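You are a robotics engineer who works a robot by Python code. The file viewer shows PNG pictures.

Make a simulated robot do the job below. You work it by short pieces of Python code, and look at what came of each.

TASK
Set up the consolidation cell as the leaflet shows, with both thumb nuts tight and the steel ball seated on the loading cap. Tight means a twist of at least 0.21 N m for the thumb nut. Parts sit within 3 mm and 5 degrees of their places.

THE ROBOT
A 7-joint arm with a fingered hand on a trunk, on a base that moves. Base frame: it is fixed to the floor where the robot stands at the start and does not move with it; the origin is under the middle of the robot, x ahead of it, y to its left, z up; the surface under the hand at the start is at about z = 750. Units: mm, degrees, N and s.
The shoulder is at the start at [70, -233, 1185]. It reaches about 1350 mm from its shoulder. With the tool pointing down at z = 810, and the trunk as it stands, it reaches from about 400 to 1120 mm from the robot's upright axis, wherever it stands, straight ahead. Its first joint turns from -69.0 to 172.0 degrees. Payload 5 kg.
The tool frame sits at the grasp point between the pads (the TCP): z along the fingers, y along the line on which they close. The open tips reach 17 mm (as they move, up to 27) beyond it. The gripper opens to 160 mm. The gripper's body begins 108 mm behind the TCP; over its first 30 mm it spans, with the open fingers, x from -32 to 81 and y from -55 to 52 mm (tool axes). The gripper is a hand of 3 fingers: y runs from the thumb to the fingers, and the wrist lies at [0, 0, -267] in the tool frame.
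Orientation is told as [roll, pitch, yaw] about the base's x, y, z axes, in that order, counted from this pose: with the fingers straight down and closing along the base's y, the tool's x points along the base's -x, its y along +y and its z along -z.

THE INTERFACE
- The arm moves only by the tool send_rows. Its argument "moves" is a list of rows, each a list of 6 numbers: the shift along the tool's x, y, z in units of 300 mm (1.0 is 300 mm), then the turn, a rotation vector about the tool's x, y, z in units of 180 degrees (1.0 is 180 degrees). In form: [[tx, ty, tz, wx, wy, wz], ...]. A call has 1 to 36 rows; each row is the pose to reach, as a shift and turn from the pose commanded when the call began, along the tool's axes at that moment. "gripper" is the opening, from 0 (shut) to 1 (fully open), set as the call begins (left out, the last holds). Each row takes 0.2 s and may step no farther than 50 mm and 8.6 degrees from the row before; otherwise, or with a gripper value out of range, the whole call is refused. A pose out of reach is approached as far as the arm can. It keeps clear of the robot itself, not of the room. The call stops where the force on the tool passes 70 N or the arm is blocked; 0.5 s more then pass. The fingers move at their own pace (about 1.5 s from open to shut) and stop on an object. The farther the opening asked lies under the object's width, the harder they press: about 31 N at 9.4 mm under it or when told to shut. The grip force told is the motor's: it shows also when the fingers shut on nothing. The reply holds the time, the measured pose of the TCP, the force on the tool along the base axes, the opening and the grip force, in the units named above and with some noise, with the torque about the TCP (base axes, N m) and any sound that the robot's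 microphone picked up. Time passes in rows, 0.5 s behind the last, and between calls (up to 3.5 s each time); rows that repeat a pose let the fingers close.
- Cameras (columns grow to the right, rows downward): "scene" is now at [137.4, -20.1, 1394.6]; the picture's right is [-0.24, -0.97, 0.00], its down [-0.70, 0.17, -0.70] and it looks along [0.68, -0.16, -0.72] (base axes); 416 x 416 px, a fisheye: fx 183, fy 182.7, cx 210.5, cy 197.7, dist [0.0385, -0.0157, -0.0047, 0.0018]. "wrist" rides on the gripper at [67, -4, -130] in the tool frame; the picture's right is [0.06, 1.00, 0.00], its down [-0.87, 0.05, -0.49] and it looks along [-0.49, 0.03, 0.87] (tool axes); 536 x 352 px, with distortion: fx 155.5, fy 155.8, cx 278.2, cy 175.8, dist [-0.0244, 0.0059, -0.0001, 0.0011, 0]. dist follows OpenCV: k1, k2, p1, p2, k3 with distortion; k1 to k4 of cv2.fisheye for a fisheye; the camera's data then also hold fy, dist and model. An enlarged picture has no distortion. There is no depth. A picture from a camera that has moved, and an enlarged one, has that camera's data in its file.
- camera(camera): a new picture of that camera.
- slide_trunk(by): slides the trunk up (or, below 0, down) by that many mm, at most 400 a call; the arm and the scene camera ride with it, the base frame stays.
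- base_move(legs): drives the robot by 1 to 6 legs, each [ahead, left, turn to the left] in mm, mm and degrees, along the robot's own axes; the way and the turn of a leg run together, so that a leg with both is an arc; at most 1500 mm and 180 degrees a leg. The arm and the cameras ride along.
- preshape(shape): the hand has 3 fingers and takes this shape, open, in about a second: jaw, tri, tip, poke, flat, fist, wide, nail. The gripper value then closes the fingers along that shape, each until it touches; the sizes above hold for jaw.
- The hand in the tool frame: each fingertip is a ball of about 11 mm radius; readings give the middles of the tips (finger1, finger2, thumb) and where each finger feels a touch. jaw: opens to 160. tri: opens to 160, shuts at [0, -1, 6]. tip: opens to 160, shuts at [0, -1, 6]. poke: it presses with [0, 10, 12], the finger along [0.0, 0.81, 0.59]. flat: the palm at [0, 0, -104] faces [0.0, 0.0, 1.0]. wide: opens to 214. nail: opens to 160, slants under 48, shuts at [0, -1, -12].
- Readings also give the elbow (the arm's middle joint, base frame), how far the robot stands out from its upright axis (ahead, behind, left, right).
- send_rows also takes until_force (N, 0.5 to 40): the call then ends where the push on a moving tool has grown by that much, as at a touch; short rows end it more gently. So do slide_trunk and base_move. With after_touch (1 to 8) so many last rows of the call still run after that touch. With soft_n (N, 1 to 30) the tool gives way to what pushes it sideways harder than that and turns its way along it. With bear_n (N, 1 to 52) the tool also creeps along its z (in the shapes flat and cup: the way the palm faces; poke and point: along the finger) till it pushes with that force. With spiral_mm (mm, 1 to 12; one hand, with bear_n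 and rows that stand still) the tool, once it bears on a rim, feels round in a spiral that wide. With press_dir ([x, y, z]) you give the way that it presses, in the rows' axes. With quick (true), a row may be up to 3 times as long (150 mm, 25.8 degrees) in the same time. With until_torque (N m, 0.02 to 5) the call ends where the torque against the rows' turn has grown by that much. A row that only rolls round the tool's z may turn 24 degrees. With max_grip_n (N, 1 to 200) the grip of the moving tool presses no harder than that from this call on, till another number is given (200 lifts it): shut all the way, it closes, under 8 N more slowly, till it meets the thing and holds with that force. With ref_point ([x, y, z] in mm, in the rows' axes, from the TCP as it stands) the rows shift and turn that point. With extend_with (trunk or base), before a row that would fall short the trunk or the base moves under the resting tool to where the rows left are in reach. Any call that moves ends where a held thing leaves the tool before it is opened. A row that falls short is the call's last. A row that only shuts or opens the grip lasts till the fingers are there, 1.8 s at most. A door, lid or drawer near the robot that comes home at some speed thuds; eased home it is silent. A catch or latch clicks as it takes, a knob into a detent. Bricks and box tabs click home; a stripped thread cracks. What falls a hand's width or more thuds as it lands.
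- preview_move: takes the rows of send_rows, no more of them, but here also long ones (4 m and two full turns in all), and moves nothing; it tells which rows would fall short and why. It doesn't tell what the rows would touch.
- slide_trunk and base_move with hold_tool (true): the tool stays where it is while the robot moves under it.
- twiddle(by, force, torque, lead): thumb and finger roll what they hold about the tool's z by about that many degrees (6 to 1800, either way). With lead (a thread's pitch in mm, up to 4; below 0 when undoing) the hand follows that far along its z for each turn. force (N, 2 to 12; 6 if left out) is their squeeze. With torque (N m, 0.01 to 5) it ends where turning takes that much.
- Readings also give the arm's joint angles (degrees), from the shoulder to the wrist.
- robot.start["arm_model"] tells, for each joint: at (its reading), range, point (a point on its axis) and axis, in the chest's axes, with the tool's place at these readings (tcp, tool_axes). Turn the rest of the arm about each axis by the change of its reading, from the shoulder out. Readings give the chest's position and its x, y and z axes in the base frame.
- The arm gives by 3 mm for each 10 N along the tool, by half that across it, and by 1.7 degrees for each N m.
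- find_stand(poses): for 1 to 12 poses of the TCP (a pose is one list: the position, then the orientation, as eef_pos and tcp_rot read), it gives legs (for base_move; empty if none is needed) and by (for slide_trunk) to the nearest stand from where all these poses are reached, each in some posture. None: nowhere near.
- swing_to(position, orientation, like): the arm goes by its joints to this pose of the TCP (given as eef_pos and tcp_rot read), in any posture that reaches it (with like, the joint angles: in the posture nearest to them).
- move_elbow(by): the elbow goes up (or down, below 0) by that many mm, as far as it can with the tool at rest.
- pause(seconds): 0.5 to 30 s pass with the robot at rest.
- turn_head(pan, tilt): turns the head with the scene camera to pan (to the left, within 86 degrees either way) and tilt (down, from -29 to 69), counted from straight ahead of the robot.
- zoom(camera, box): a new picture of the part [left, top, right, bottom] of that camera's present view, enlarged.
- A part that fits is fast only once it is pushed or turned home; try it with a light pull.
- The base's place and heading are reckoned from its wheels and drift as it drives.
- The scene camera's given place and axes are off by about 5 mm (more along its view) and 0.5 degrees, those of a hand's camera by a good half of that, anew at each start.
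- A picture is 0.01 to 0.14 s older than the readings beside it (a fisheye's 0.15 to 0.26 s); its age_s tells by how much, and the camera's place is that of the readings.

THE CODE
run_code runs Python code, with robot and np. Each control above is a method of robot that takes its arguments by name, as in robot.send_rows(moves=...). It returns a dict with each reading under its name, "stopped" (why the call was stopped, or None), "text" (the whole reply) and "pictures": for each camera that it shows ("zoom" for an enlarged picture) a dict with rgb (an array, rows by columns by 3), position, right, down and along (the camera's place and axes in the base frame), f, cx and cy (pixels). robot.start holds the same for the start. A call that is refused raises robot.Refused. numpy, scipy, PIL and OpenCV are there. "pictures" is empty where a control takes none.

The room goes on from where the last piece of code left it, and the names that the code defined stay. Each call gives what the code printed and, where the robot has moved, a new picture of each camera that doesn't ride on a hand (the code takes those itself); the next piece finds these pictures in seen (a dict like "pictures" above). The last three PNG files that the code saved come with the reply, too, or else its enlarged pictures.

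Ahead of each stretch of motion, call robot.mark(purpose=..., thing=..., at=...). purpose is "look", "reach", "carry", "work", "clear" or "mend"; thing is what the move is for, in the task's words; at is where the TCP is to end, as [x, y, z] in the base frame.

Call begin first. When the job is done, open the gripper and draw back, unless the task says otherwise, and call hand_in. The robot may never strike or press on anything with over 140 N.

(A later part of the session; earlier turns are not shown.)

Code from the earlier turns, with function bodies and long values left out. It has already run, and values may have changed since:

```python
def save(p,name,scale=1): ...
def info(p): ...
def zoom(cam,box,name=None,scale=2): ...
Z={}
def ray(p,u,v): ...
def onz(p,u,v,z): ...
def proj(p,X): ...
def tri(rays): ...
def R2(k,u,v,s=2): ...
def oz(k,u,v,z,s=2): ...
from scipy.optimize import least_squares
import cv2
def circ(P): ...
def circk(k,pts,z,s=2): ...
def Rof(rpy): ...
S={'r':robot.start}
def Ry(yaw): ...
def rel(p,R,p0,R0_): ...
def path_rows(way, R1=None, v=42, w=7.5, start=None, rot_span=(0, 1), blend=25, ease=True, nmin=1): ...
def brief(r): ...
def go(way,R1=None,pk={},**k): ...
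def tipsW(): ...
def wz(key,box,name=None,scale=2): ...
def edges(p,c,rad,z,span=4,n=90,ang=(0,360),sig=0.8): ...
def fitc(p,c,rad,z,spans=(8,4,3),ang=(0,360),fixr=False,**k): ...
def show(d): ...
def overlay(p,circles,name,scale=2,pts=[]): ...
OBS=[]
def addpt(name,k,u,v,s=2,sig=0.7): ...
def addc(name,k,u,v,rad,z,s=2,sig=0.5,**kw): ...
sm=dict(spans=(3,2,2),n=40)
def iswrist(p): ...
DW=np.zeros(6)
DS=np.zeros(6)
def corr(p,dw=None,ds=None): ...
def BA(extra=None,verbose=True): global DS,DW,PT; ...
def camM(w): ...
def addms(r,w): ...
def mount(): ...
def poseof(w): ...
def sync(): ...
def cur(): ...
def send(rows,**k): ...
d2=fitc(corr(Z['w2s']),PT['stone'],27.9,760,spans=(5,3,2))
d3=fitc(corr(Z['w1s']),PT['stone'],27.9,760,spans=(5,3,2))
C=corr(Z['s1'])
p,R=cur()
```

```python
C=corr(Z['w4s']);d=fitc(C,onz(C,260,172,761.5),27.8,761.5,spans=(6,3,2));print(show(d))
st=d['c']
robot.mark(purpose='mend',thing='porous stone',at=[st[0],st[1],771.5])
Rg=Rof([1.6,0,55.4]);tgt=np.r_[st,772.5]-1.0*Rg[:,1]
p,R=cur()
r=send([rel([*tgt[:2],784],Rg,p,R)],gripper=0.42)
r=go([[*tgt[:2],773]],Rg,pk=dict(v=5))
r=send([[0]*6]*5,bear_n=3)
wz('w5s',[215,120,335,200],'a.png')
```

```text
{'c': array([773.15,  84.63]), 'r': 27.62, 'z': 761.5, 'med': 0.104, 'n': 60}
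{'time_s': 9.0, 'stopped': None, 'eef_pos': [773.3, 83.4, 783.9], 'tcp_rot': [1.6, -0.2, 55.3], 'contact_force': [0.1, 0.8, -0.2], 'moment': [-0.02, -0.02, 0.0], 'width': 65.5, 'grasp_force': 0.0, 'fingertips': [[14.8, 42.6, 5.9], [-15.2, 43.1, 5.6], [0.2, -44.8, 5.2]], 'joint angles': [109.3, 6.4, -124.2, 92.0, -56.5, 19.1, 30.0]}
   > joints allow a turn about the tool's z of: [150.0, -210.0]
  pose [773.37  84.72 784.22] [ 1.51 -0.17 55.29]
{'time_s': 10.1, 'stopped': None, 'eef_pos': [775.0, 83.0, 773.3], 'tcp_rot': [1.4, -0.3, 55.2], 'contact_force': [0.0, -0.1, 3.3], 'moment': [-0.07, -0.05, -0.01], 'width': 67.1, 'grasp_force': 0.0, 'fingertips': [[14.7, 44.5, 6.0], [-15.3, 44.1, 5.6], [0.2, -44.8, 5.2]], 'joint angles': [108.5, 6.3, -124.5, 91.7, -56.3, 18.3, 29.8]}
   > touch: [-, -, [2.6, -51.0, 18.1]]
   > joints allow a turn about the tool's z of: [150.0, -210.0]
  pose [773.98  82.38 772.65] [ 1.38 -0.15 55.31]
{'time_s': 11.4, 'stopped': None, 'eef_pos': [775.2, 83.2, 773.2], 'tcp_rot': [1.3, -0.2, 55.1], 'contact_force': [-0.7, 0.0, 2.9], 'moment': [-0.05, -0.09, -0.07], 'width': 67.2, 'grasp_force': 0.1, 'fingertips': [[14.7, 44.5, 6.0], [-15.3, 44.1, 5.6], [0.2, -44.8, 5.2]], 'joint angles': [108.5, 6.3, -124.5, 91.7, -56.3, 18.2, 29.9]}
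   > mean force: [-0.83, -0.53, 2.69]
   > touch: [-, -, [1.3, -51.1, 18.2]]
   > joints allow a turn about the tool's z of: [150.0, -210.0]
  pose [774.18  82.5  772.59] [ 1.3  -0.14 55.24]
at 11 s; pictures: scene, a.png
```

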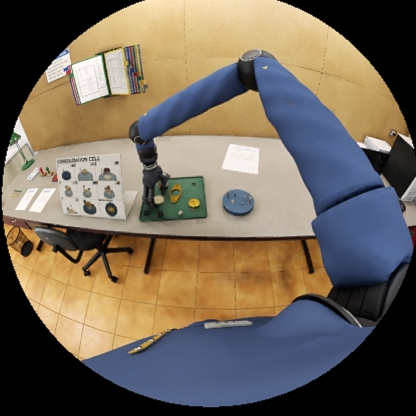

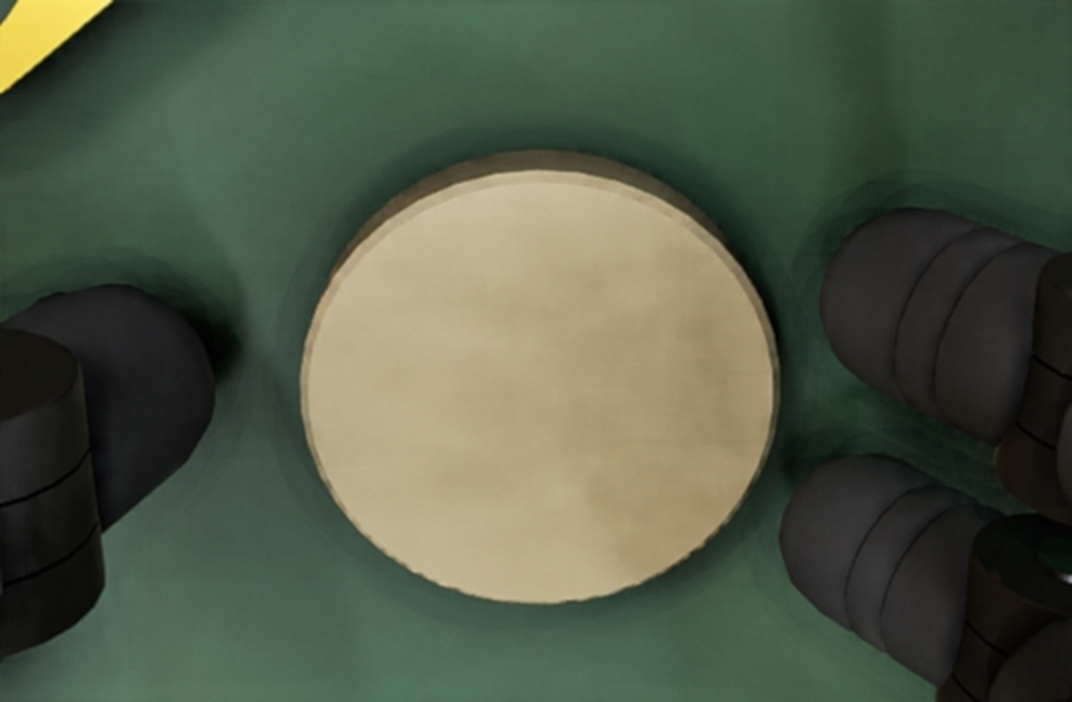

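```python
p,R=cur()
Rg=Rof([0.7,-0.1,55.25])
row=rel(p,Rg,p,R)
r=send([row]*7,gripper=0.2,max_grip_n=4,bear_n=3.5)
wz('w5s',[215,120,335,200],'a.png')
```

```text
{'time_s': 13.0, 'stopped': None, 'eef_pos': [775.3, 83.2, 773.3], 'tcp_rot': [0.9, 0.0, 55.6], 'contact_force': [0.4, -0.1, 3.4], 'moment': [-0.03, -0.05, -0.01], 'width': 46.4, 'grasp_force': 3.5, 'fingertips': [[14.3, 33.2, 5.7], [-14.5, 33.2, 6.0], [-0.5, -35.8, 5.4]], 'joint angles': [108.6, 6.0, -124.6, 91.7, -56.5, 18.1, 29.7]}
   > mean force: [1.01, 0.09, 3.23]
   > touch: [[10.9, 25.8, 10.7], [-11.4, 27.2, 10.8], [0.4, -28.3, 11.2]]
   > joints allow a turn about the tool's z of: [150.0, -210.0]
  pose [774.63  83.75 773.3 ] [ 0.9  -0.01 55.55]
at 13 s; pictures: scene, a.png
```

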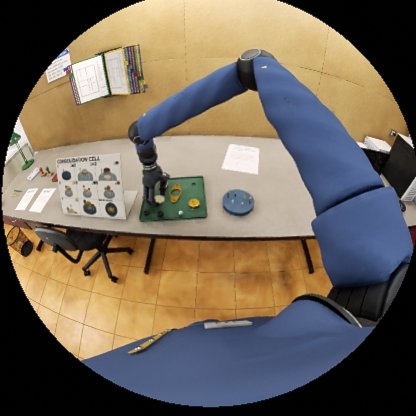

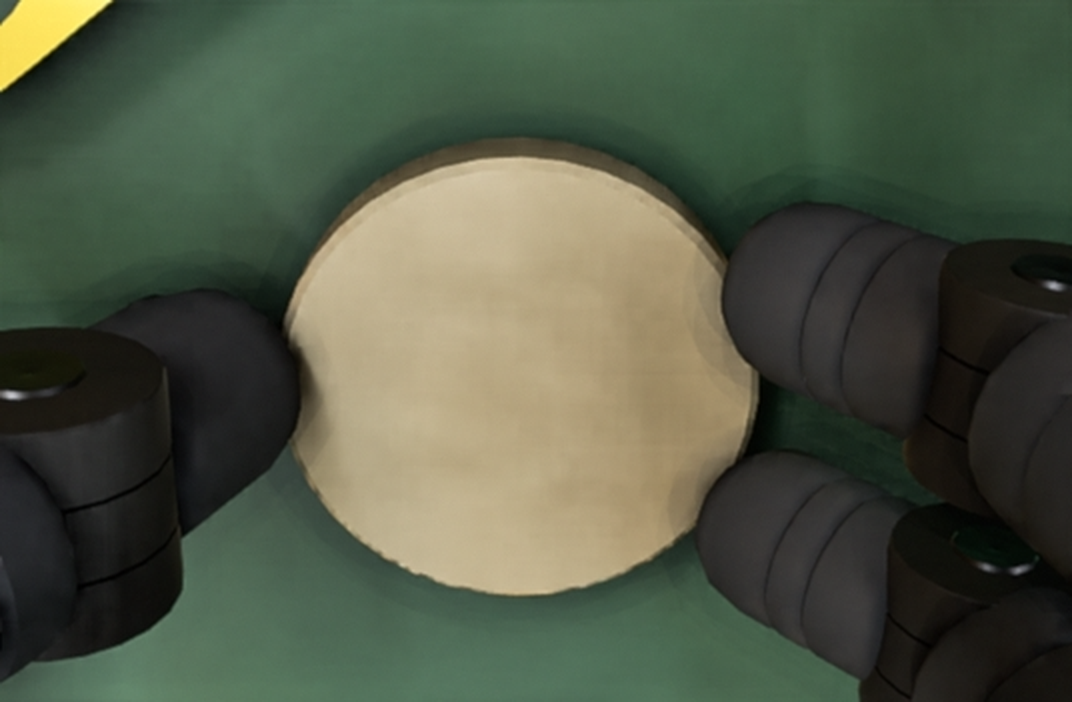

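```python
robot.mark(purpose='carry',thing='porous stone',at=[670,-286,793])
p,R=cur()
r=go([p+[0,0,14]],pk=dict(v=5))
wz('w6s',[215,120,335,200],'a.png')
Z['h4']=zoom('scene',[140,175,180,215],'b.png')
```

```text
{'time_s': 14.3, 'stopped': 'stopped in row 4: the held thing left the tool; the commanded pose is now the measured one', 'eef_pos': [772.1, 83.5, 780.4], 'tcp_rot': [1.1, 0.1, 55.6], 'contact_force': [-0.7, 0.2, 1.4], 'moment': [0.0, 0.02, -0.01], 'width': 36.7, 'grasp_force': 4.3, 'fingertips': [[14.3, 27.2, 5.7], [-14.2, 27.2, 6.5], [0.4, -28.1, 4.3]], 'joint angles': [109.1, 6.2, -124.2, 92.0, -57.0, 18.6, 29.7]}
   > touch: [[9.4, 25.3, 18.2], [-10.9, 25.6, 17.9], -]
   > joints allow a turn about the tool's z of: [150.0, -210.0]
   > stopped in row 4: the held thing left the tool; the commanded pose is now the measured one
  pose [774.61  83.88 781.6 ] [ 0.93  0.06 55.51]
at 14 s; pictures: scene, a.png, b.png
```

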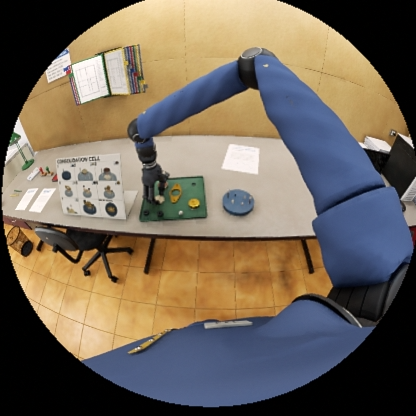

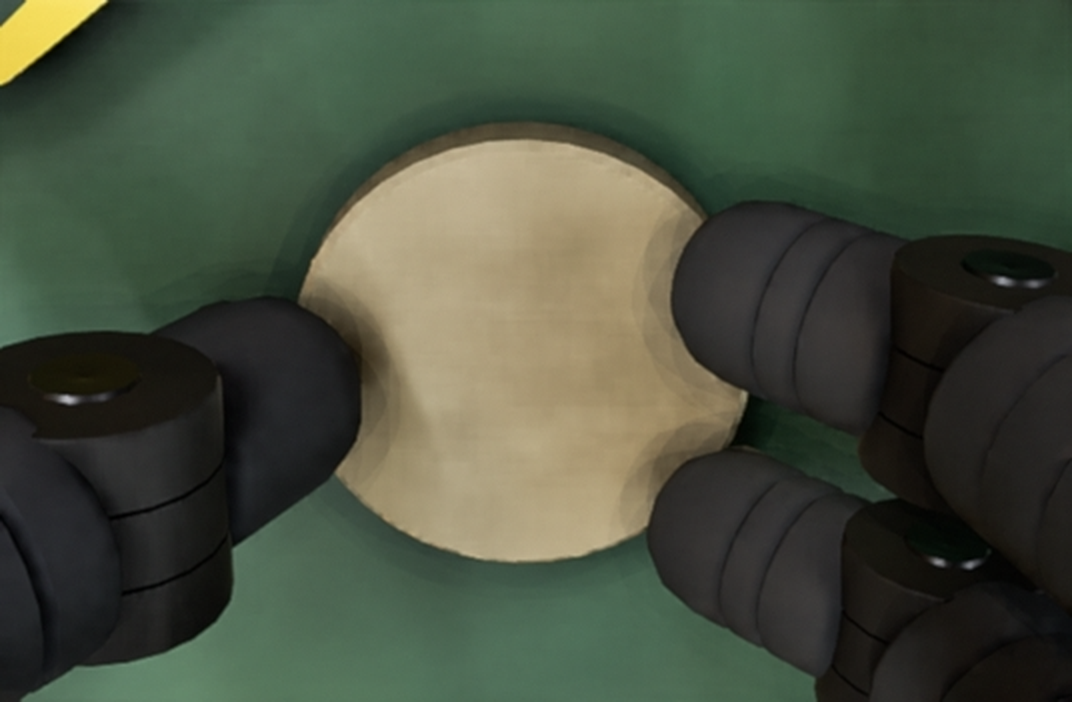

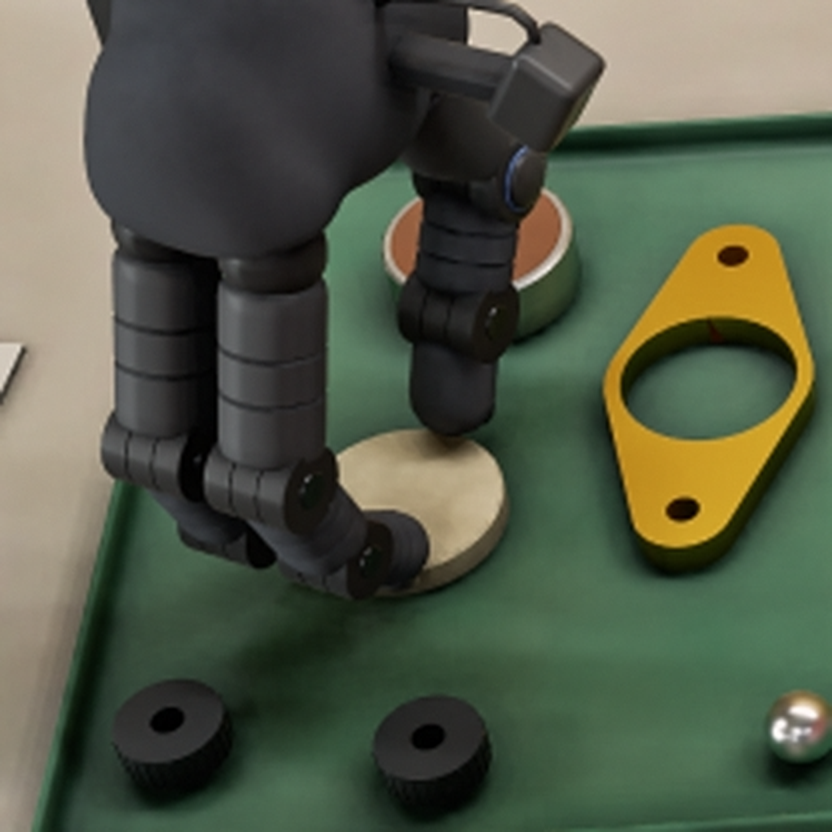

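```python
robot.mark(purpose='mend',thing='porous stone',at=[773,85,812])
p,R=cur()
r=go([[p[0],p[1],812]],Ry(55.4),pk=dict(v=15),gripper=0.42)
r=robot.preshape(shape='nail');S['r']=r;brief(r);sync()
save(S['w'],'a.png',2)
Z['h5']=zoom('scene',[125,155,185,215],'b.png')
```

```text
{'time_s': 15.3, 'stopped': None, 'eef_pos': [773.7, 83.0, 811.0], 'tcp_rot': [0.1, 0.3, 55.6], 'contact_force': [0.1, -0.3, 0.0], 'moment': [-0.03, 0.0, 0.01], 'width': 66.4, 'grasp_force': 0.1, 'fingertips': [[15.1, 42.6, 7.0], [-15.5, 44.1, 5.9], [-0.2, -46.2, 5.2]], 'joint angles': [111.1, 6.5, -123.1, 92.9, -58.6, 19.3, 30.1]}
   > joints allow a turn about the tool's z of: [150.0, -210.0]
  pose [773.07  82.95 810.25] [ 0.1   0.21 55.5 ]
{'time_s': 16.2, 'stopped': None, 'eef_pos': [771.7, 83.8, 810.1], 'tcp_rot': [0.2, 0.3, 55.6], 'contact_force': [1.4, 0.2, 0.7], 'moment': [-0.02, -0.01, -0.02], 'width': 158.7, 'grasp_force': 0.1, 'fingertips': [[14.7, 88.1, 7.6], [-15.2, 90.5, 5.6], [-0.5, -89.8, 5.9]], 'joint angles': [111.1, 6.4, -123.0, 92.8, -58.7, 19.4, 30.1]}
  pose [772.78  83.84 811.66] [ 0.18  0.26 55.5 ]
at 16 s; pictures: scene, a.png, b.png
```

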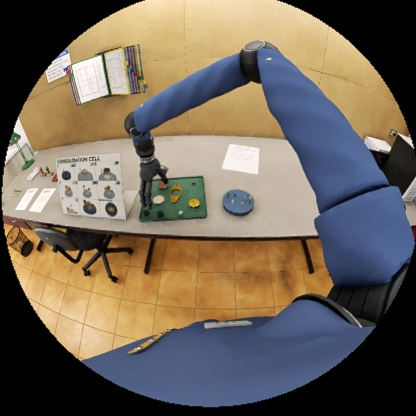

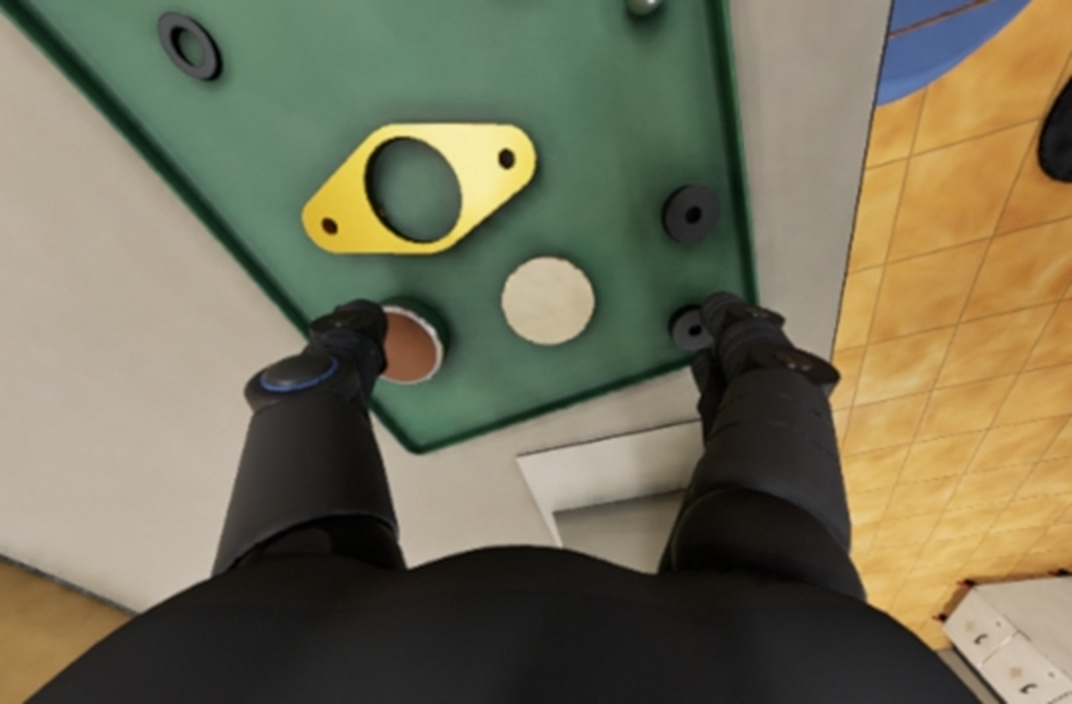

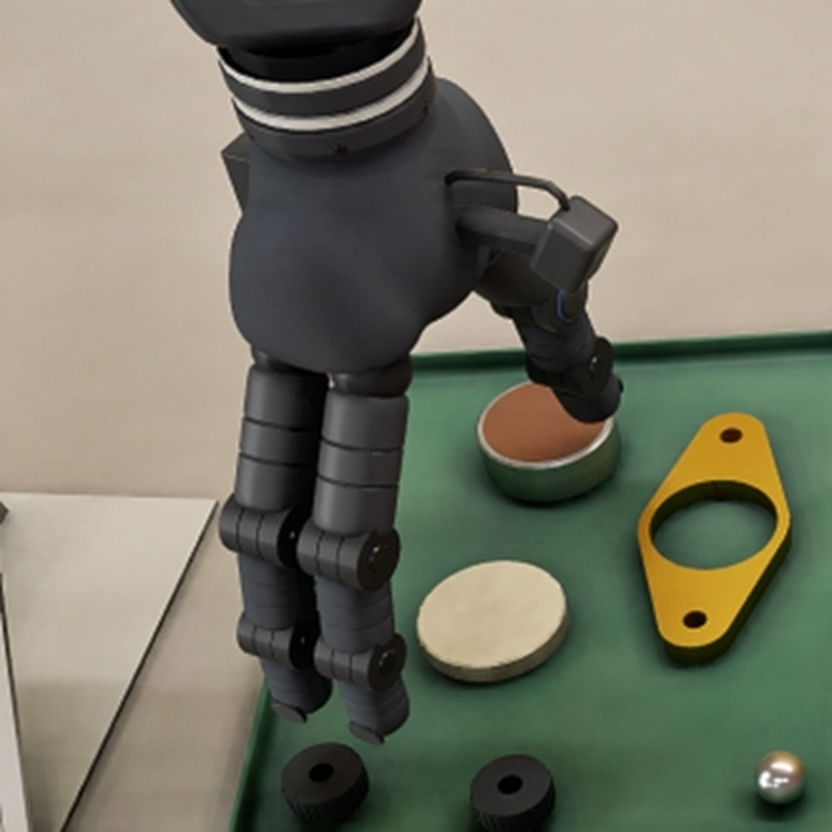

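```python
wz('w7s',[228,120,318,180]);wz('w7p',[140,50,280,135]);wz('w7n',[315,80,375,185]);wz('w7r',[175,135,245,200])
C=corr(Z['w7s']);d=fitc(C,onz(C,*(np.array(Z['w7s']['rgb'].shape[1::-1])/2),761.5),27.8,761.5,spans=(10,4,2));print(show(d))
st=d['c']
robot.mark(purpose='reach',thing='porous stone',at=[st[0],st[1],765])
Rg=Ry(55.4);tgt=np.r_[st,790]-1.0*Rg[:,1]
r=go([[*tgt[:2],806],[*tgt[:2],792]],Rg,pk=dict(v=3.5,ease=False),gripper=0.36)
wz('w8f',[170,130,380,230],'a.png')
Z['h6']=zoom('scene',[135,172,180,217],'b.png')
```

```text
{'c': array([774.51,  85.11]), 'r': 28.03, 'z': 761.5, 'med': 0.032, 'n': 89}
{'time_s': 17.9, 'stopped': None, 'eef_pos': [776.9, 84.1, 790.0], 'tcp_rot': [-0.3, 0.0, 55.6], 'contact_force': [-0.7, 0.3, -0.5], 'moment': [-0.03, -0.04, -0.02], 'width': 69.2, 'grasp_force': 1.3, 'fingertips': [[15.2, 40.5, -1.6], [-15.2, 39.9, -2.4], [-0.2, -50.9, 5.1]], 'joint angles': [109.6, 6.0, -123.6, 92.1, -58.2, 17.9, 29.9]}
   > joints allow a turn about the tool's z of: [150.0, -210.0]
  pose [776.22  84.   790.57] [-0.3   0.02 55.53]
at 18 s; pictures: scene, a.png, b.png
```

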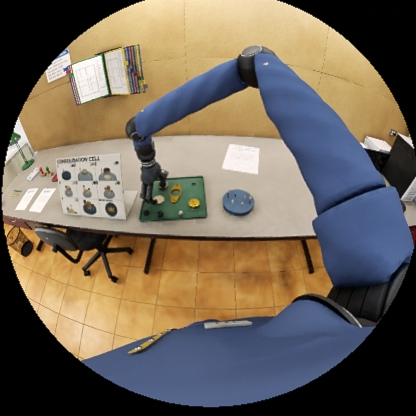

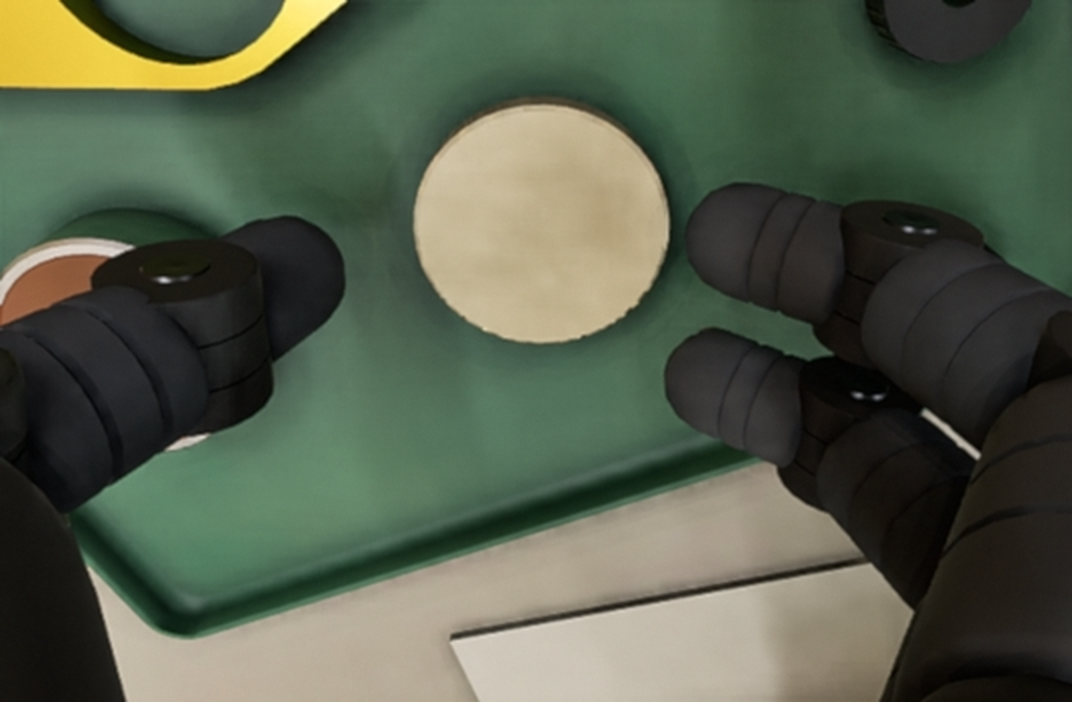

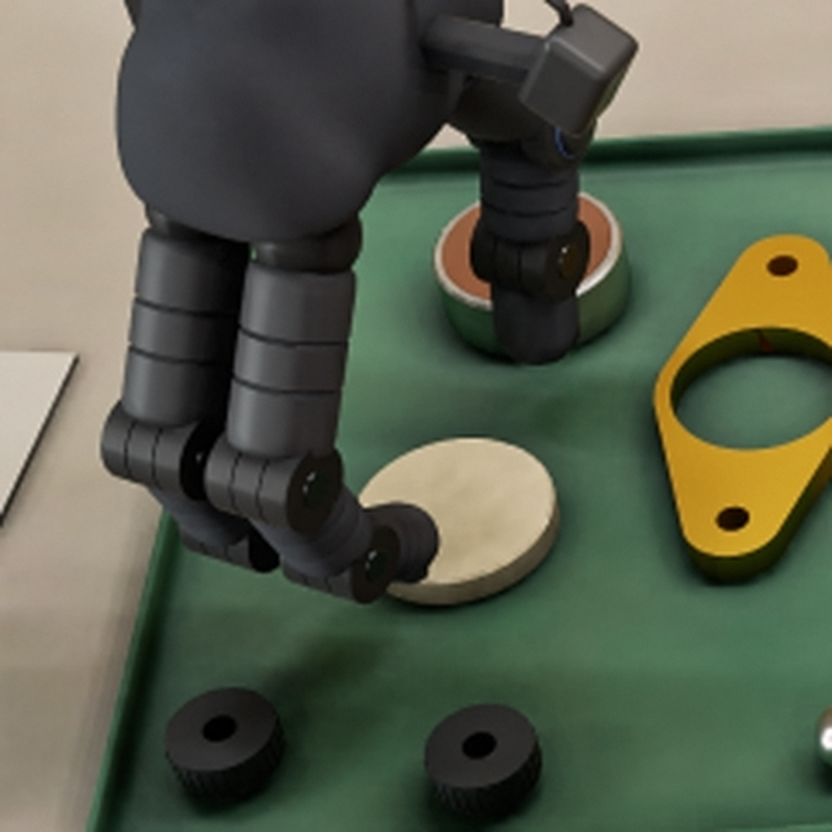

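```python
r=robot.pause(seconds=0.5);S['r']=r;brief(r);sync()
wz('w8f',[170,130,380,230],'a.png')
Z['h6']=zoom('scene',[135,172,180,217],'b.png')
```

```text
{'time_s': 18.6, 'stopped': None, 'eef_pos': [776.7, 83.9, 790.7], 'tcp_rot': [-0.3, 0.0, 55.6], 'contact_force': [-1.2, -1.1, -0.1], 'moment': [0.01, -0.02, 0.0], 'width': 59.1, 'grasp_force': 0.0, 'fingertips': [[14.9, 37.8, -3.6], [-14.4, 38.9, -4.5], [-0.1, -40.9, -2.5]], 'joint angles': [109.6, 6.1, -123.6, 92.2, -58.2, 17.8, 29.9]}
   > mean force: [-0.07, 0.0, -0.17]
  pose [776.32  83.74 790.39] [-0.28  0.01 55.53]
at 19 s; pictures: scene, a.png, b.png
```

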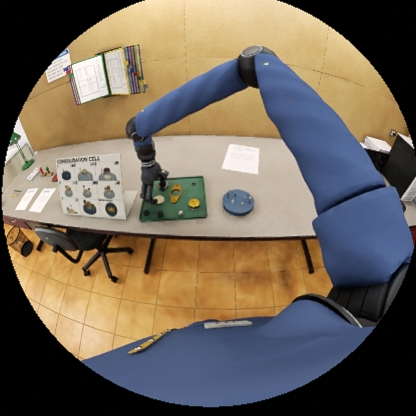

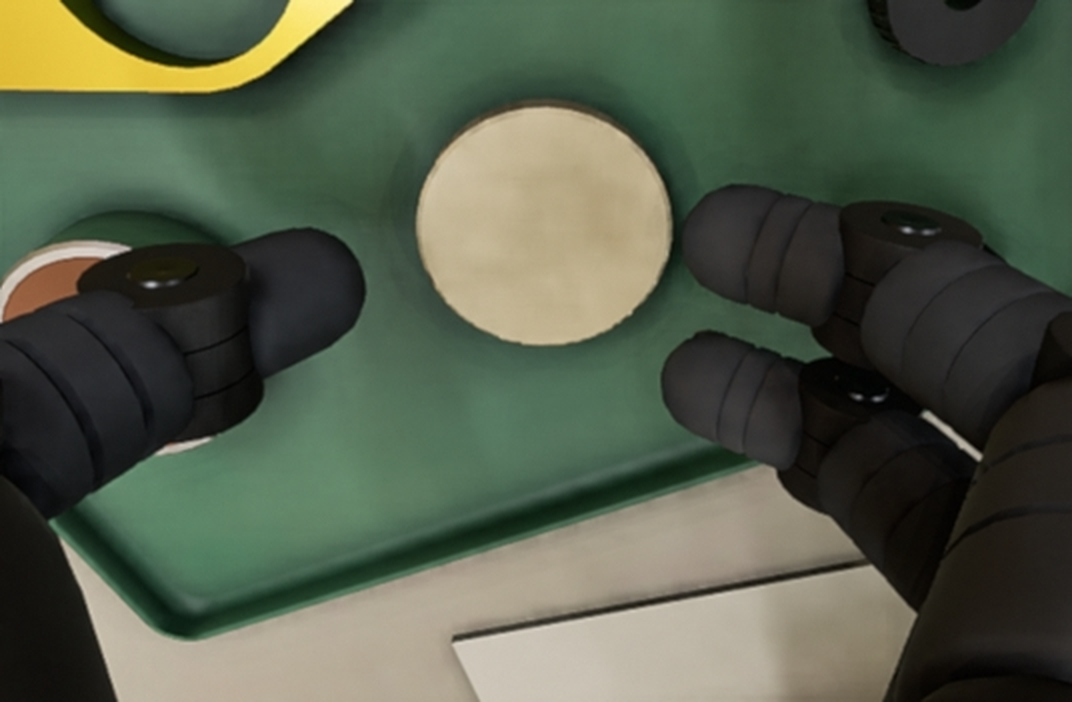

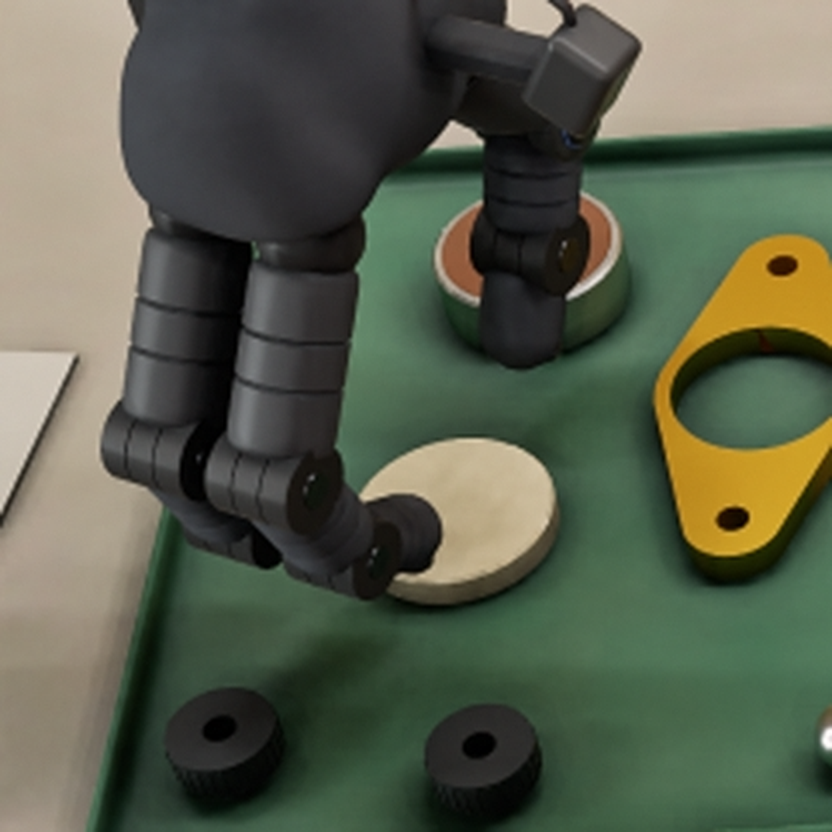

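```python
def RC(k,u,v,s=2): return ray(corr(Z[k]),(u+0.5)/s-0.5,(v+0.5)/s-0.5)
p,R=cur()
for n,a,b in [('thumb knuckle',(162,273),(567,253)),('f1 knuckle',(915,222),(377,565))]:
    X,e=tri([RC('w8f',*a),RC('h6',*b)]);print(n,R.T@(X-p),e)
for z in (770,773,776):
    C=corr(Z['s1']);a=fitc(C,onz(C,236,75,z),27.5,z,spans=(4,2,2))
    C=corr(Z['w7r']);
    print(z,show(a))
save(Z['w7r'],'a.png',2);save(Z['w7n'],'b.png',2)
```

```text
thumb knuckle [ 10.18 -59.97 -17.63] [1.2070670683256481, 1.2070670683256277]
f1 knuckle [ 25.81  58.77 -16.41] [1.0155469793661391, 1.0155469793661556]
770 {'c': array([870.57,  55.46]), 'r': 28.3, 'z': 770, 'med': 0.244, 'n': 79}
773 {'c': array([867.03,  55.09]), 'r': 28.16, 'z': 773, 'med': 0.251, 'n': 79}
776 {'c': array([862.02,  54.84]), 'r': 26.98, 'z': 776, 'med': 0.141, 'n': 75}
at 19 s; pictures: a.png, b.png
```

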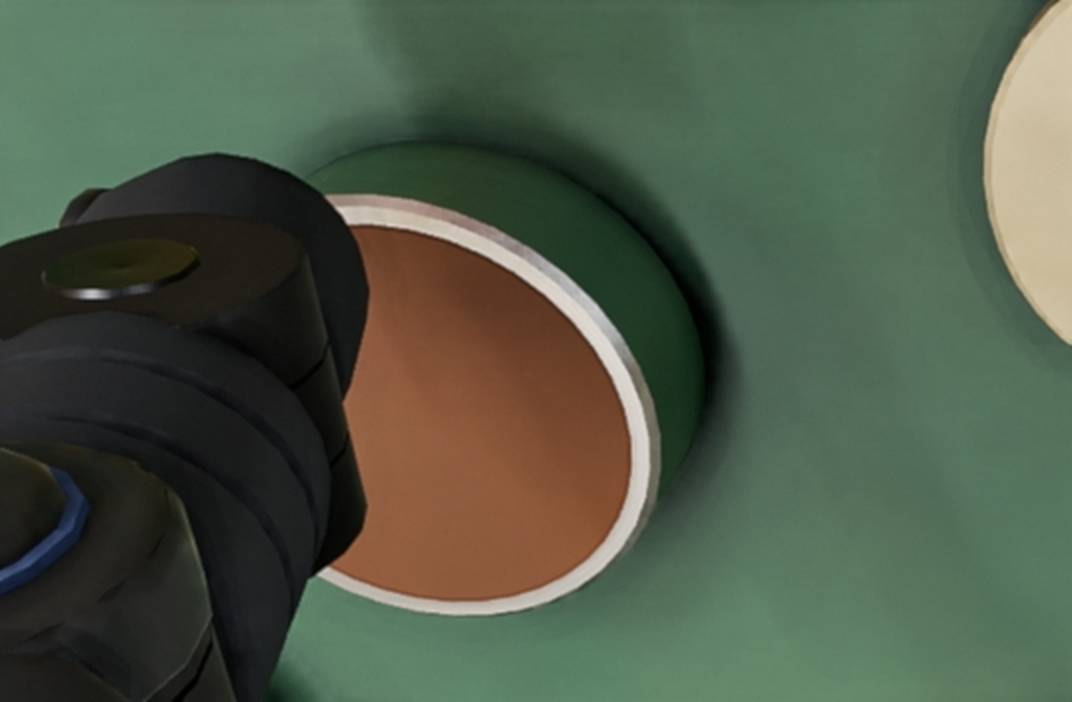

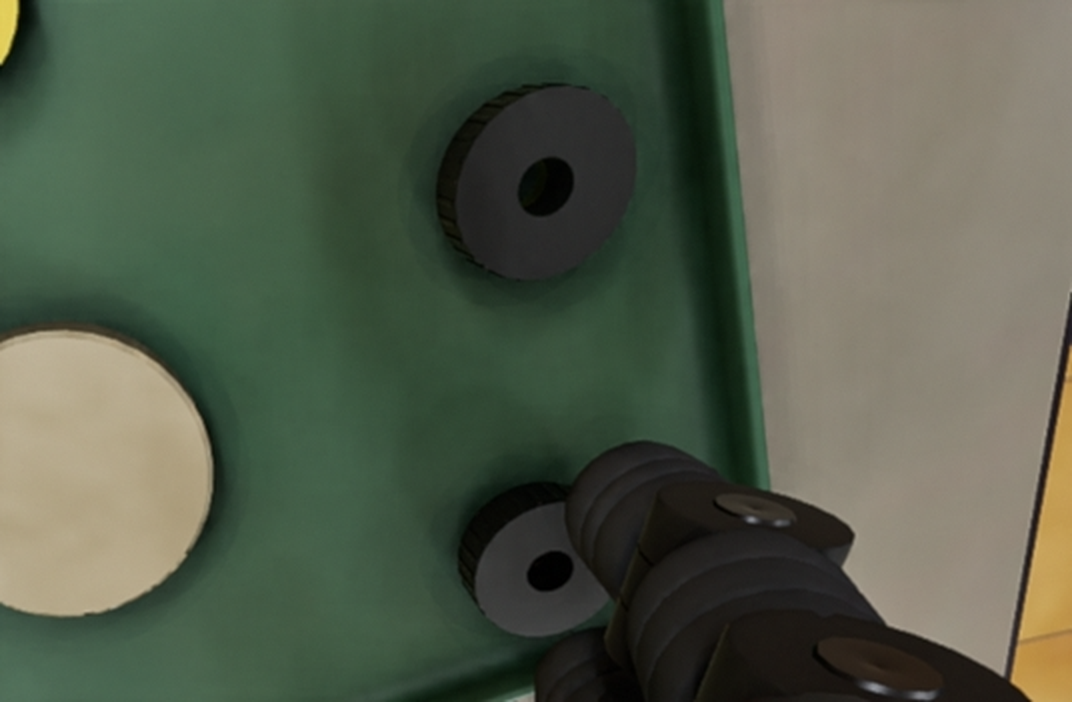

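```python
def addcc(name,k,X,rad,sig=0.5,**kw):
    C=corr(Z[k]);d=fitc(C,X,rad,X[2],**kw);q=proj(C,[*d['c'],X[2]]);OBS.append((name,k,q[0],q[1],sig));print(name,k,show(d));return d
OBS[:]=[o for o in OBS if not(o[0]=='stone' and o[1]=='w2s')]
addcc('bore','w7p',PT['bore'],25.3,spans=(5,3,2));addcc('hN','w7p',PT['hN'],4.55,**sm);addcc('hF','w7p',PT['hF'],4.55,**sm)
addc('nut2','w7n',546,186,4.2,767,**sm);addc('nut1','w7n',550,571,4.2,767,**sm)
addc('soil','w7r',432,410,25,774,spans=(8,4,2),ang=(60,260));addc('soil','s1',472,148,25,774,spans=(2,1.5,1.5))
for k in ('w3s','w5s'):
    C=corr(Z[k]);d=fitc(C,onz(C,261,186,761.5),27.8,761.5,spans=(6,3,2));p,R=poseof(Z[k]);print(k,show(d),R.T@(np.r_[d['c'],761.5]-p))
print(mount())
def ex(P,dw,ds): return [(P['hN'][2]-P['hF'][2])/.1,(P['hN'][2]-P['bore'][2])/.1,(P['nut1'][2]-P['nut2'][2])/.1,(P['stone'][2]-761.8)/1.0]+[(P['pinA'][2]-P[k][2])/.1 for k in('pinB','pinC','pinD')]
BA(ex)
for k in ('w3s','w5s','w8f'):
    C=corr(Z[k]);d=fitc(C,[774,85],27.8,761.5,spans=(12,6,3,2));p,R=poseof(Z[k]);print(k,show(d),R.T@(np.r_[d['c'],761.5]-p))
```

```text
bore w7p {'c': array([803.71,  -3.66]), 'r': 25.73, 'z': np.float64(759.9924492144903), 'med': 0.019, 'n': 90}
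hN w7p {'c': array([753.61,   7.25]), 'r': 4.23, 'z': np.float64(759.9935998021886), 'med': 0.111, 'n': 14}
hF w7p {'c': array([855.09, -16.13]), 'r': 4.64, 'z': np.float64(759.9864987405266), 'med': 0.015, 'n': 40}
nut2 w7n {'c': array([685.93,  79.01]), 'r': 4.27, 'z': 767, 'med': 0.01, 'n': 40}
nut1 w7n {'c': array([707.08, 144.04]), 'r': 4.22, 'z': 767, 'med': 0.017, 'n': 40}
soil w7r {'c': array([868.75,  55.25]), 'r': 26.19, 'z': 774, 'med': 0.092, 'n': 59}
soil s1 {'c': array([874.95,  55.56]), 'r': 25.28, 'z': 774, 'med': 0.086, 'n': 84}
w3s {'c': array([773.26,  83.76]), 'r': 27.53, 'z': 761.5, 'med': 0.1, 'n': 57} [ 1.47 -0.75 11.01]
w5s {'c': array([774.44,  82.37]), 'r': 27.36, 'z': 761.5, 'med': 0.108, 'n': 56} [ 1.11 -0.97 11.58]
(array([[ 0.06, -0.87, -0.49],
       [ 1.  ,  0.05,  0.03],
       [ 0.  , -0.49,  0.87]]), array([ -0.57,  -6.84, 146.  ]))
DW [ 0.88 -2.18 -1.35 -0.71  0.37  0.19] +- [1.33 1.47 1.62 0.2  0.16 0.19]
DS [ 0.02 -4.28  6.37 -0.49 -0.1   0.04] +- [2.82 2.89 4.47 0.19 0.17 0.21]
ball [669.3  -12.85 762.95] +- [1.65 1.61 1.62] [('t1', [-0.0, 0.0]), ('wt', [-0.0, 0.0])]
bore [804.9   -4.43 761.83] +- [1.27 1.45 1.17] [('w1p', [1.7, 1.0]), ('s2', [-0.2, 0.3]), ('w7p', [-4.1, -1.0])]
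cap [704.76 -80.55 780.  ] +- [1.56 1.69 1.44] [('s3', [0.0, -0.2]), ('wb', [0.1, -0.3])]
hF [855.41 -16.76 761.82] +- [1.3  1.49 1.17] [('w1p', [1.5, 0.7]), ('s2', [-0.6, 0.3]), ('w7p', [-3.7, -0.9])]
hN [754.79   7.33 761.83] +- [1.27 1.44 1.17] [('w1p', [-0.2, -0.2]), ('s2', [1.1, -0.2]), ('w7p', [0.4, 0.5])]
nut1 [705.05 144.5  768.72] +- [1.15 1.25 1.04] [('s1', [-0.8, 0.2]), ('wt', [0.2, -0.0]), ('w7n', [-0.5, -0.7])]
nut2 [684.14  79.16 768.67] +- [1.3  1.36 1.04] [('w1n', [4.0, 1.5]), ('s1', [-0.2, -0.7]), ('wt', [-0.2, 0.3]), ('w7n', [-0.4, -1.1])]
pinA [ 701.53 -277.75  791.  ] +- [2.2  2.65 2.01] [('b', [0.1, 0.2]), ('wb', [0.1, 0.1])]
pinB [ 664.87 -252.2   791.  ] +- [2.14 2.51 2.  ] [('b', [0.1, 0.3]), ('wb', [-0.0, 0.4])]
pinC [ 676.08 -314.03  791.  ] +- [2.31 2.84 2.01] [('b', [-0.2, 0.3]), ('wb', [-0.4, 0.5])]
pinD [ 639.54 -288.66  791.  ] +- [2.26 2.71 2.01] [('b', [-0.1, 0.3]), ('wb', [-0.2, 0.4])]
soil [863.35  55.19 778.88] +- [1.7  1.23 1.87] [('w7r', [-0.0, -0.0]), ('s1', [-0.1, -0.0])]
stone [773.82  86.11 761.7 ] +- [1.07 1.23 0.94] [('w1s', [0.1, 0.4]), ('s1', [2.0, 0.1]), ('wt', [-0.2, -0.6])]
studLbase [ 699.92 -240.34  774.18] +- [2.13 2.49 2.  ] [('b', [0.1, -0.9]), ('wb', [0.5, -1.4])]
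studLtop [ 699.82 -240.31  830.57] +- [2.1  2.44 1.89] [('b', [-0.0, 0.0]), ('wb', [-0.0, 0.0])]
w3s {'c': array([776.26,  84.5 ]), 'r': 27.86, 'z': 761.5, 'med': 0.049, 'n': 77} [-0.84 -2.79 11.01]
w5s {'c': array([777.47,  83.43]), 'r': 27.96, 'z': 761.5, 'med': 0.049, 'n': 70} [-1.47 -2.87 11.55]
w8f {'c': array([776.3 ,  84.07]), 'r': 28.02, 'z': 761.5, 'med': 0.051, 'n': 90} [-0.27  0.35 28.89]
at 19 s; pictures: none, as the robot has not moved
```

```python
Z['s1b']=zoom('scene',[150,190,170,210]);Z['s2b']=zoom('scene',[168,182,190,206]);Z['bb']=zoom('scene',[218,183,258,223])
for k in ('s1','s1b','h1','h2','h3','h4','h5','h6'): print(k,Z[k]['position'],Z[k]['along'].tolist(),Z[k]['right'].tolist())
for k in ('s1','h1','h2','h3','h4','h5','h6','s1b'):
    C=corr(Z[k]);out=[]
    for n in ('nut1','nut2'):
        try: out.append(fitc(C,PT[n],4.25,768.7,spans=(5,3,2),n=40)['c'])
        except Exception as e: out.append(None)
    print(k,out)
for k in ('w1s','w2s','w3s','w4s','w5s','w6s','w7s','w8f'):
    C=corr(Z[k]);d=fitc(C,[775,85],27.9,761.5,spans=(14,8,3,2));print(k,show(d),poseof(Z[k])[0])
g=lambda k:cv2.cvtColor(Z[k]['rgb'].astype(np.uint8),cv2.COLOR_RGB2GRAY).astype(np.float32)
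print(cv2.phaseCorrelate(g('b'),g('bb')),cv2.phaseCorrelate(g('s2')[:,200:],g('s2b')[:,200:]))
```

```text
s1 [ 137.4  -20.1 1394.6] [0.6772, -0.1648, -0.7171] [-0.2357, -0.9718, 0.0007]
s1b [ 138.2  -22.  1393.7] [0.6768, -0.1638, -0.7177] [-0.2356, -0.9718, -0.0004]
h1 [ 138.1  -22.  1394.2] [0.6769, -0.1638, -0.7176] [-0.2357, -0.9718, -0.0004]
h2 [ 138.2  -21.9 1393.7] [0.6768, -0.1638, -0.7177] [-0.2356, -0.9718, -0.0004]
h3 [ 138.   -22.  1393.8] [0.6769, -0.1638, -0.7176] [-0.2357, -0.9718, -0.0004]
h4 [ 138.1  -22.  1393.8] [0.6769, -0.1638, -0.7177] [-0.2356, -0.9718, -0.0004]
h5 [ 138.2  -22.  1393.7] [0.6768, -0.1638, -0.7177] [-0.2357, -0.9718, -0.0004]
h6 [ 138.2  -22.  1393.7] [0.6768, -0.1638, -0.7177] [-0.2356, -0.9718, -0.0004]
s1 [array([705.18, 144.17]), array([683.67,  79.11])]
h1 [array([705.46, 144.33]), array([683.96,  79.29])]
h2 [array([705.12, 144.24]), array([683.62,  79.14])]
h3 [array([705.06, 144.21]), array([683.59,  79.12])]
h4 [array([705.24, 144.16]), array([683.71,  79.09])]
h5 [array([705.68, 144.3 ]), array([684.22,  79.32])]
h6 [array([704.88, 144.13]), array([683.37,  79.03])]
s1b [array([705.07, 144.13]), array([683.58,  79.05])]
w1s {'c': array([774.4 ,  86.67]), 'r': 27.94, 'z': 761.5, 'med': 0.031, 'n': 89} [768.62  86.35 834.62]
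w2s {'c': array([774.57,  87.48]), 'r': 27.92, 'z': 761.5, 'med': 0.052, 'n': 85} [774.82  85.6  772.05]
w3s {'c': array([776.26,  84.5 ]), 'r': 27.86, 'z': 761.5, 'med': 0.049, 'n': 77} [773.52  85.36 772.52]
w4s {'c': array([776.09,  85.57]), 'r': 28.09, 'z': 761.5, 'med': 0.064, 'n': 78} [772.82  85.25 783.08]
w5s {'c': array([777.47,  83.43]), 'r': 27.96, 'z': 761.5, 'med': 0.049, 'n': 70} [774.42  83.73 773.09]
w6s {'c': array([777.59,  84.34]), 'r': 28.03, 'z': 761.5, 'med': 0.048, 'n': 76} [774.66  83.9  781.52]
w7s {'c': array([776.14,  84.63]), 'r': 28.05, 'z': 761.5, 'med': 0.035, 'n': 90} [772.86  83.86 811.64]
w8f {'c': array([776.3 ,  84.07]), 'r': 28.02, 'z': 761.5, 'med': 0.051, 'n': 90} [776.32  83.74 790.39]
((-1.0243601716154842, -0.7924037439542815), 0.9064006249436953) ((-1.3856127563977196, -0.6941436754674726), 1.0931567506371538)
at 19 s; pictures: 090_zoom.png, 091_zoom.png, 092_zoom.png
```

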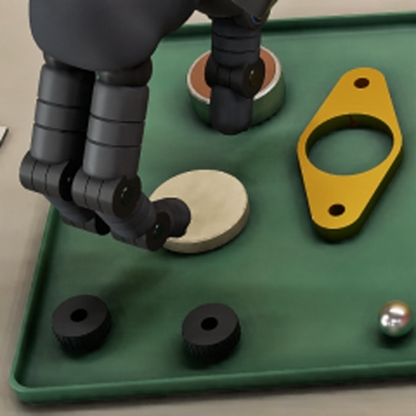

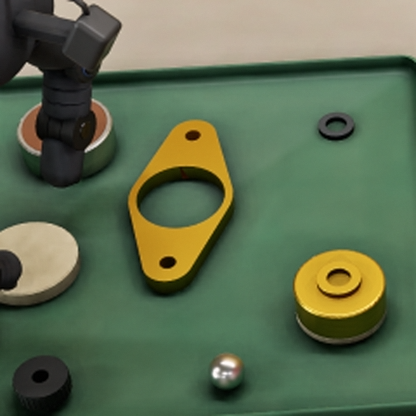

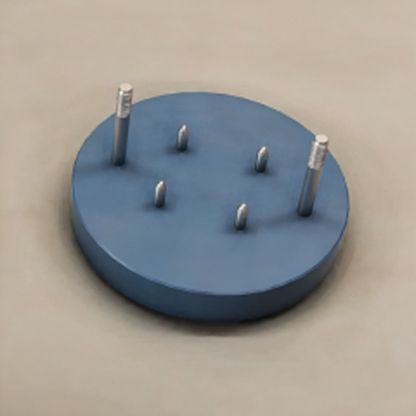

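```python
OBS[:]=[o for o in OBS if not(o[0]=='hN' and o[1]=='w7p')]
TOOLOBS=[] # (key,u,v,point in tool frame, sigma xyz)
for k in ('w3s','w5s'):
    C=corr(Z[k]);d=fitc(C,[776,84],27.9,761.5,spans=(12,6,3,2));q=proj(C,[*d['c'],761.5]);TOOLOBS.append((k,q[0],q[1],np.array([0,0.8,11.3]),0.5))
def vid(p): return tuple(np.round(p['position'],1))
def BA(extra=None,verbose=True):
    global DW,DS,PT,VJ
    names=sorted({o[0] for o in OBS});names=[n for n in names if sum(o[0]==n for o in OBS)>1]
    X0=[tri([ray(Z[o[1]],o[2],o[3]) for o in OBS if o[0]==n])[0] for n in names]
    keys={o[1] for o in OBS};views=sorted({vid(Z[k]) for k in keys if iswrist(Z[k])});nv=len(views)
    Rm,t=mount();TP={o[0]:poseof(Z[o[0]]) for o in TOOLOBS}
    def f(x):
        dw,ds=x[:6],x[6:12];J=dict(zip(views,x[12:12+3*nv].reshape(-1,3)));P=dict(zip(names,x[12+3*nv:].reshape(-1,3)));C={k:corr(Z[k],dw,ds) for k in keys}
        for k in keys:
            if iswrist(Z[k]): C[k]['position']=C[k]['position']+J[vid(Z[k])]
        res=[(proj(C[k],P[n])-[u,v])/s for n,k,u,v,s in OBS if n in P]
        res+=[dw/np.array([2,2,2.5,.25,.25,.25]),ds/np.array([3.5,3.5,6,.4,.4,.4]),x[12:12+3*nv]/0.7]
        for k,u,v,Xt,s in TOOLOBS:
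            p,R=TP[k];Ck=corr(Z[k],dw,ds);res.append((proj(Ck,p+R@Xt)-[u,v])*150/Ck['f']/s)
        if extra: res.append(np.array(extra(P,dw,ds)))
        return np.concatenate(res)
    s=least_squares(f,np.r_[DW,DS,np.zeros(3*nv),np.ravel(X0)],loss='soft_l1',f_scale=2)
    DW,DS=s.x[:6],s.x[6:12];o=12+3*nv;PT=dict(zip(names,s.x[o:].reshape(-1,3)));VJ=dict(zip(views,s.x[12:o].reshape(-1,3)))
    sd=np.sqrt(np.diag(np.linalg.inv(s.jac.T@s.jac)))
    if verbose:
        print('DW',DW,'+-',sd[:6]);print('DS',DS,'+-',sd[6:12],'cost',s.cost);print('jit',[v for v in VJ.values()])
        for i,n in enumerate(names): print(n,PT[n],'+-',sd[o+3*i:o+3+3*i])
BA(ex)
for k in ('w3s','w5s','w7s','w8f'):
    C=corr(Z[k]);d=fitc(C,[774,85],27.8,761.5,spans=(12,6,3,2));p,R=poseof(Z[k]);print(k,show(d),R.T@(np.r_[d['c'],761.5]-p))
```

```text
DW [ 5.1  -0.79 -2.17  0.05  0.14  0.04] +- [0.54 0.62 1.52 0.17 0.13 0.17]
DS [-1.41  0.19 -1.46 -0.33  0.1  -0.2 ] +- [2.68 2.45 3.88 0.16 0.16 0.19] cost 11.72893412491044
jit [array([-0.08, -0.15, -0.16]), array([-0.54,  0.92,  0.65]), array([ 0.64, -0.78, -0.24])]
ball [665.44 -12.89 762.07] +- [1.25 1.15 1.61]
bore [801.8   -4.42 761.39] +- [0.86 1.02 1.18]
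cap [701.46 -80.93 779.23] +- [1.06 1.25 1.43]
hF [852.95 -16.9  761.38] +- [1.   1.09 1.18]
hN [750.81   8.02 761.39] +- [0.81 0.97 1.18]
nut1 [701.61 145.36 766.82] +- [0.77 0.81 1.  ]
nut2 [680.3   79.77 766.82] +- [0.84 0.84 1.  ]
pinA [ 698.34 -279.23  791.67] +- [1.61 2.23 1.93]
pinB [ 661.33 -253.64  791.66] +- [1.52 2.11 1.93]
pinC [ 672.78 -316.13  791.66] +- [1.68 2.41 1.93]
pinD [ 635.85 -290.71  791.68] +- [1.6  2.3  1.93]
soil [862.99  55.64 775.88] +- [1.51 0.91 1.76]
stone [769.78  87.39 761.37] +- [0.71 0.8  0.93]
studLbase [ 696.68 -241.9   774.27] +- [1.56 2.08 1.93]
studLtop [ 697.13 -241.78  830.71] +- [1.53 2.08 1.83]
w3s {'c': array([772.75,  85.55]), 'r': 27.85, 'z': 761.5, 'med': 0.053, 'n': 79} [ 0.29  0.68 11.02]
w5s {'c': array([774.01,  84.46]), 'r': 27.95, 'z': 761.5, 'med': 0.048, 'n': 68} [-0.37  0.56 11.6 ]
w7s {'c': array([772.52,  85.08]), 'r': 28.07, 'z': 761.5, 'med': 0.034, 'n': 89} [-1.04  0.83 50.14]
w8f {'c': array([772.72,  84.82]), 'r': 28.02, 'z': 761.5, 'med': 0.059, 'n': 90} [ 1.14  3.72 28.88]
at 19 s; pictures: none, as the robot has not moved
```

```python
st=np.array([772.7,84.9]);Rg=Rof([-0.5,0,45.4]);tgt=np.r_[st,772]-0.5*Rg[:,1]
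robot.mark(purpose='reach',thing='porous stone',at=[tgt[0],tgt[1],759])
r=go([[*tgt[:2],782],[*tgt[:2],771]],Rg,pk=dict(v=6,w=3),gripper=0.335)
wz('w9s',[200,115,350,215],'a.png')
def intool(k,X0,rad,z,**kw):
    C=corr(Z[k]);d=fitc(C,X0,rad,z,**({'spans':(12,6,3,2)}|kw));p,R=poseof(Z[k]);t=R.T@(np.r_[d['c'],z]-p);print(k,show(d),'in tool',t);return d,t
d,t=intool('w9s',st,27.9,761.5)
```

```text
{'time_s': 20.0, 'stopped': None, 'eef_pos': [772.8, 82.9, 771.3], 'tcp_rot': [-0.1, -0.1, 45.2], 'contact_force': [-0.2, -0.3, -1.0], 'moment': [-0.01, -0.04, 0.01], 'width': 53.7, 'grasp_force': 0.0, 'fingertips': [[14.6, 36.9, -6.6], [-14.6, 37.2, -6.8], [-0.3, -38.6, -9.2]], 'joint angles': [107.8, 6.4, -123.0, 92.3, -58.5, 15.9, 40.2]}
   > joints allow a turn about the tool's z of: [140.0, -220.0]
  pose [771.88  84.13 770.46] [-0.14 -0.16 45.09]
w9s {'c': array([771.55,  84.24]), 'r': 27.83, 'z': 761.5, 'med': 0.058, 'n': 82} in tool [0.18 0.34 8.96]
at 20 s; pictures: scene, a.png
```

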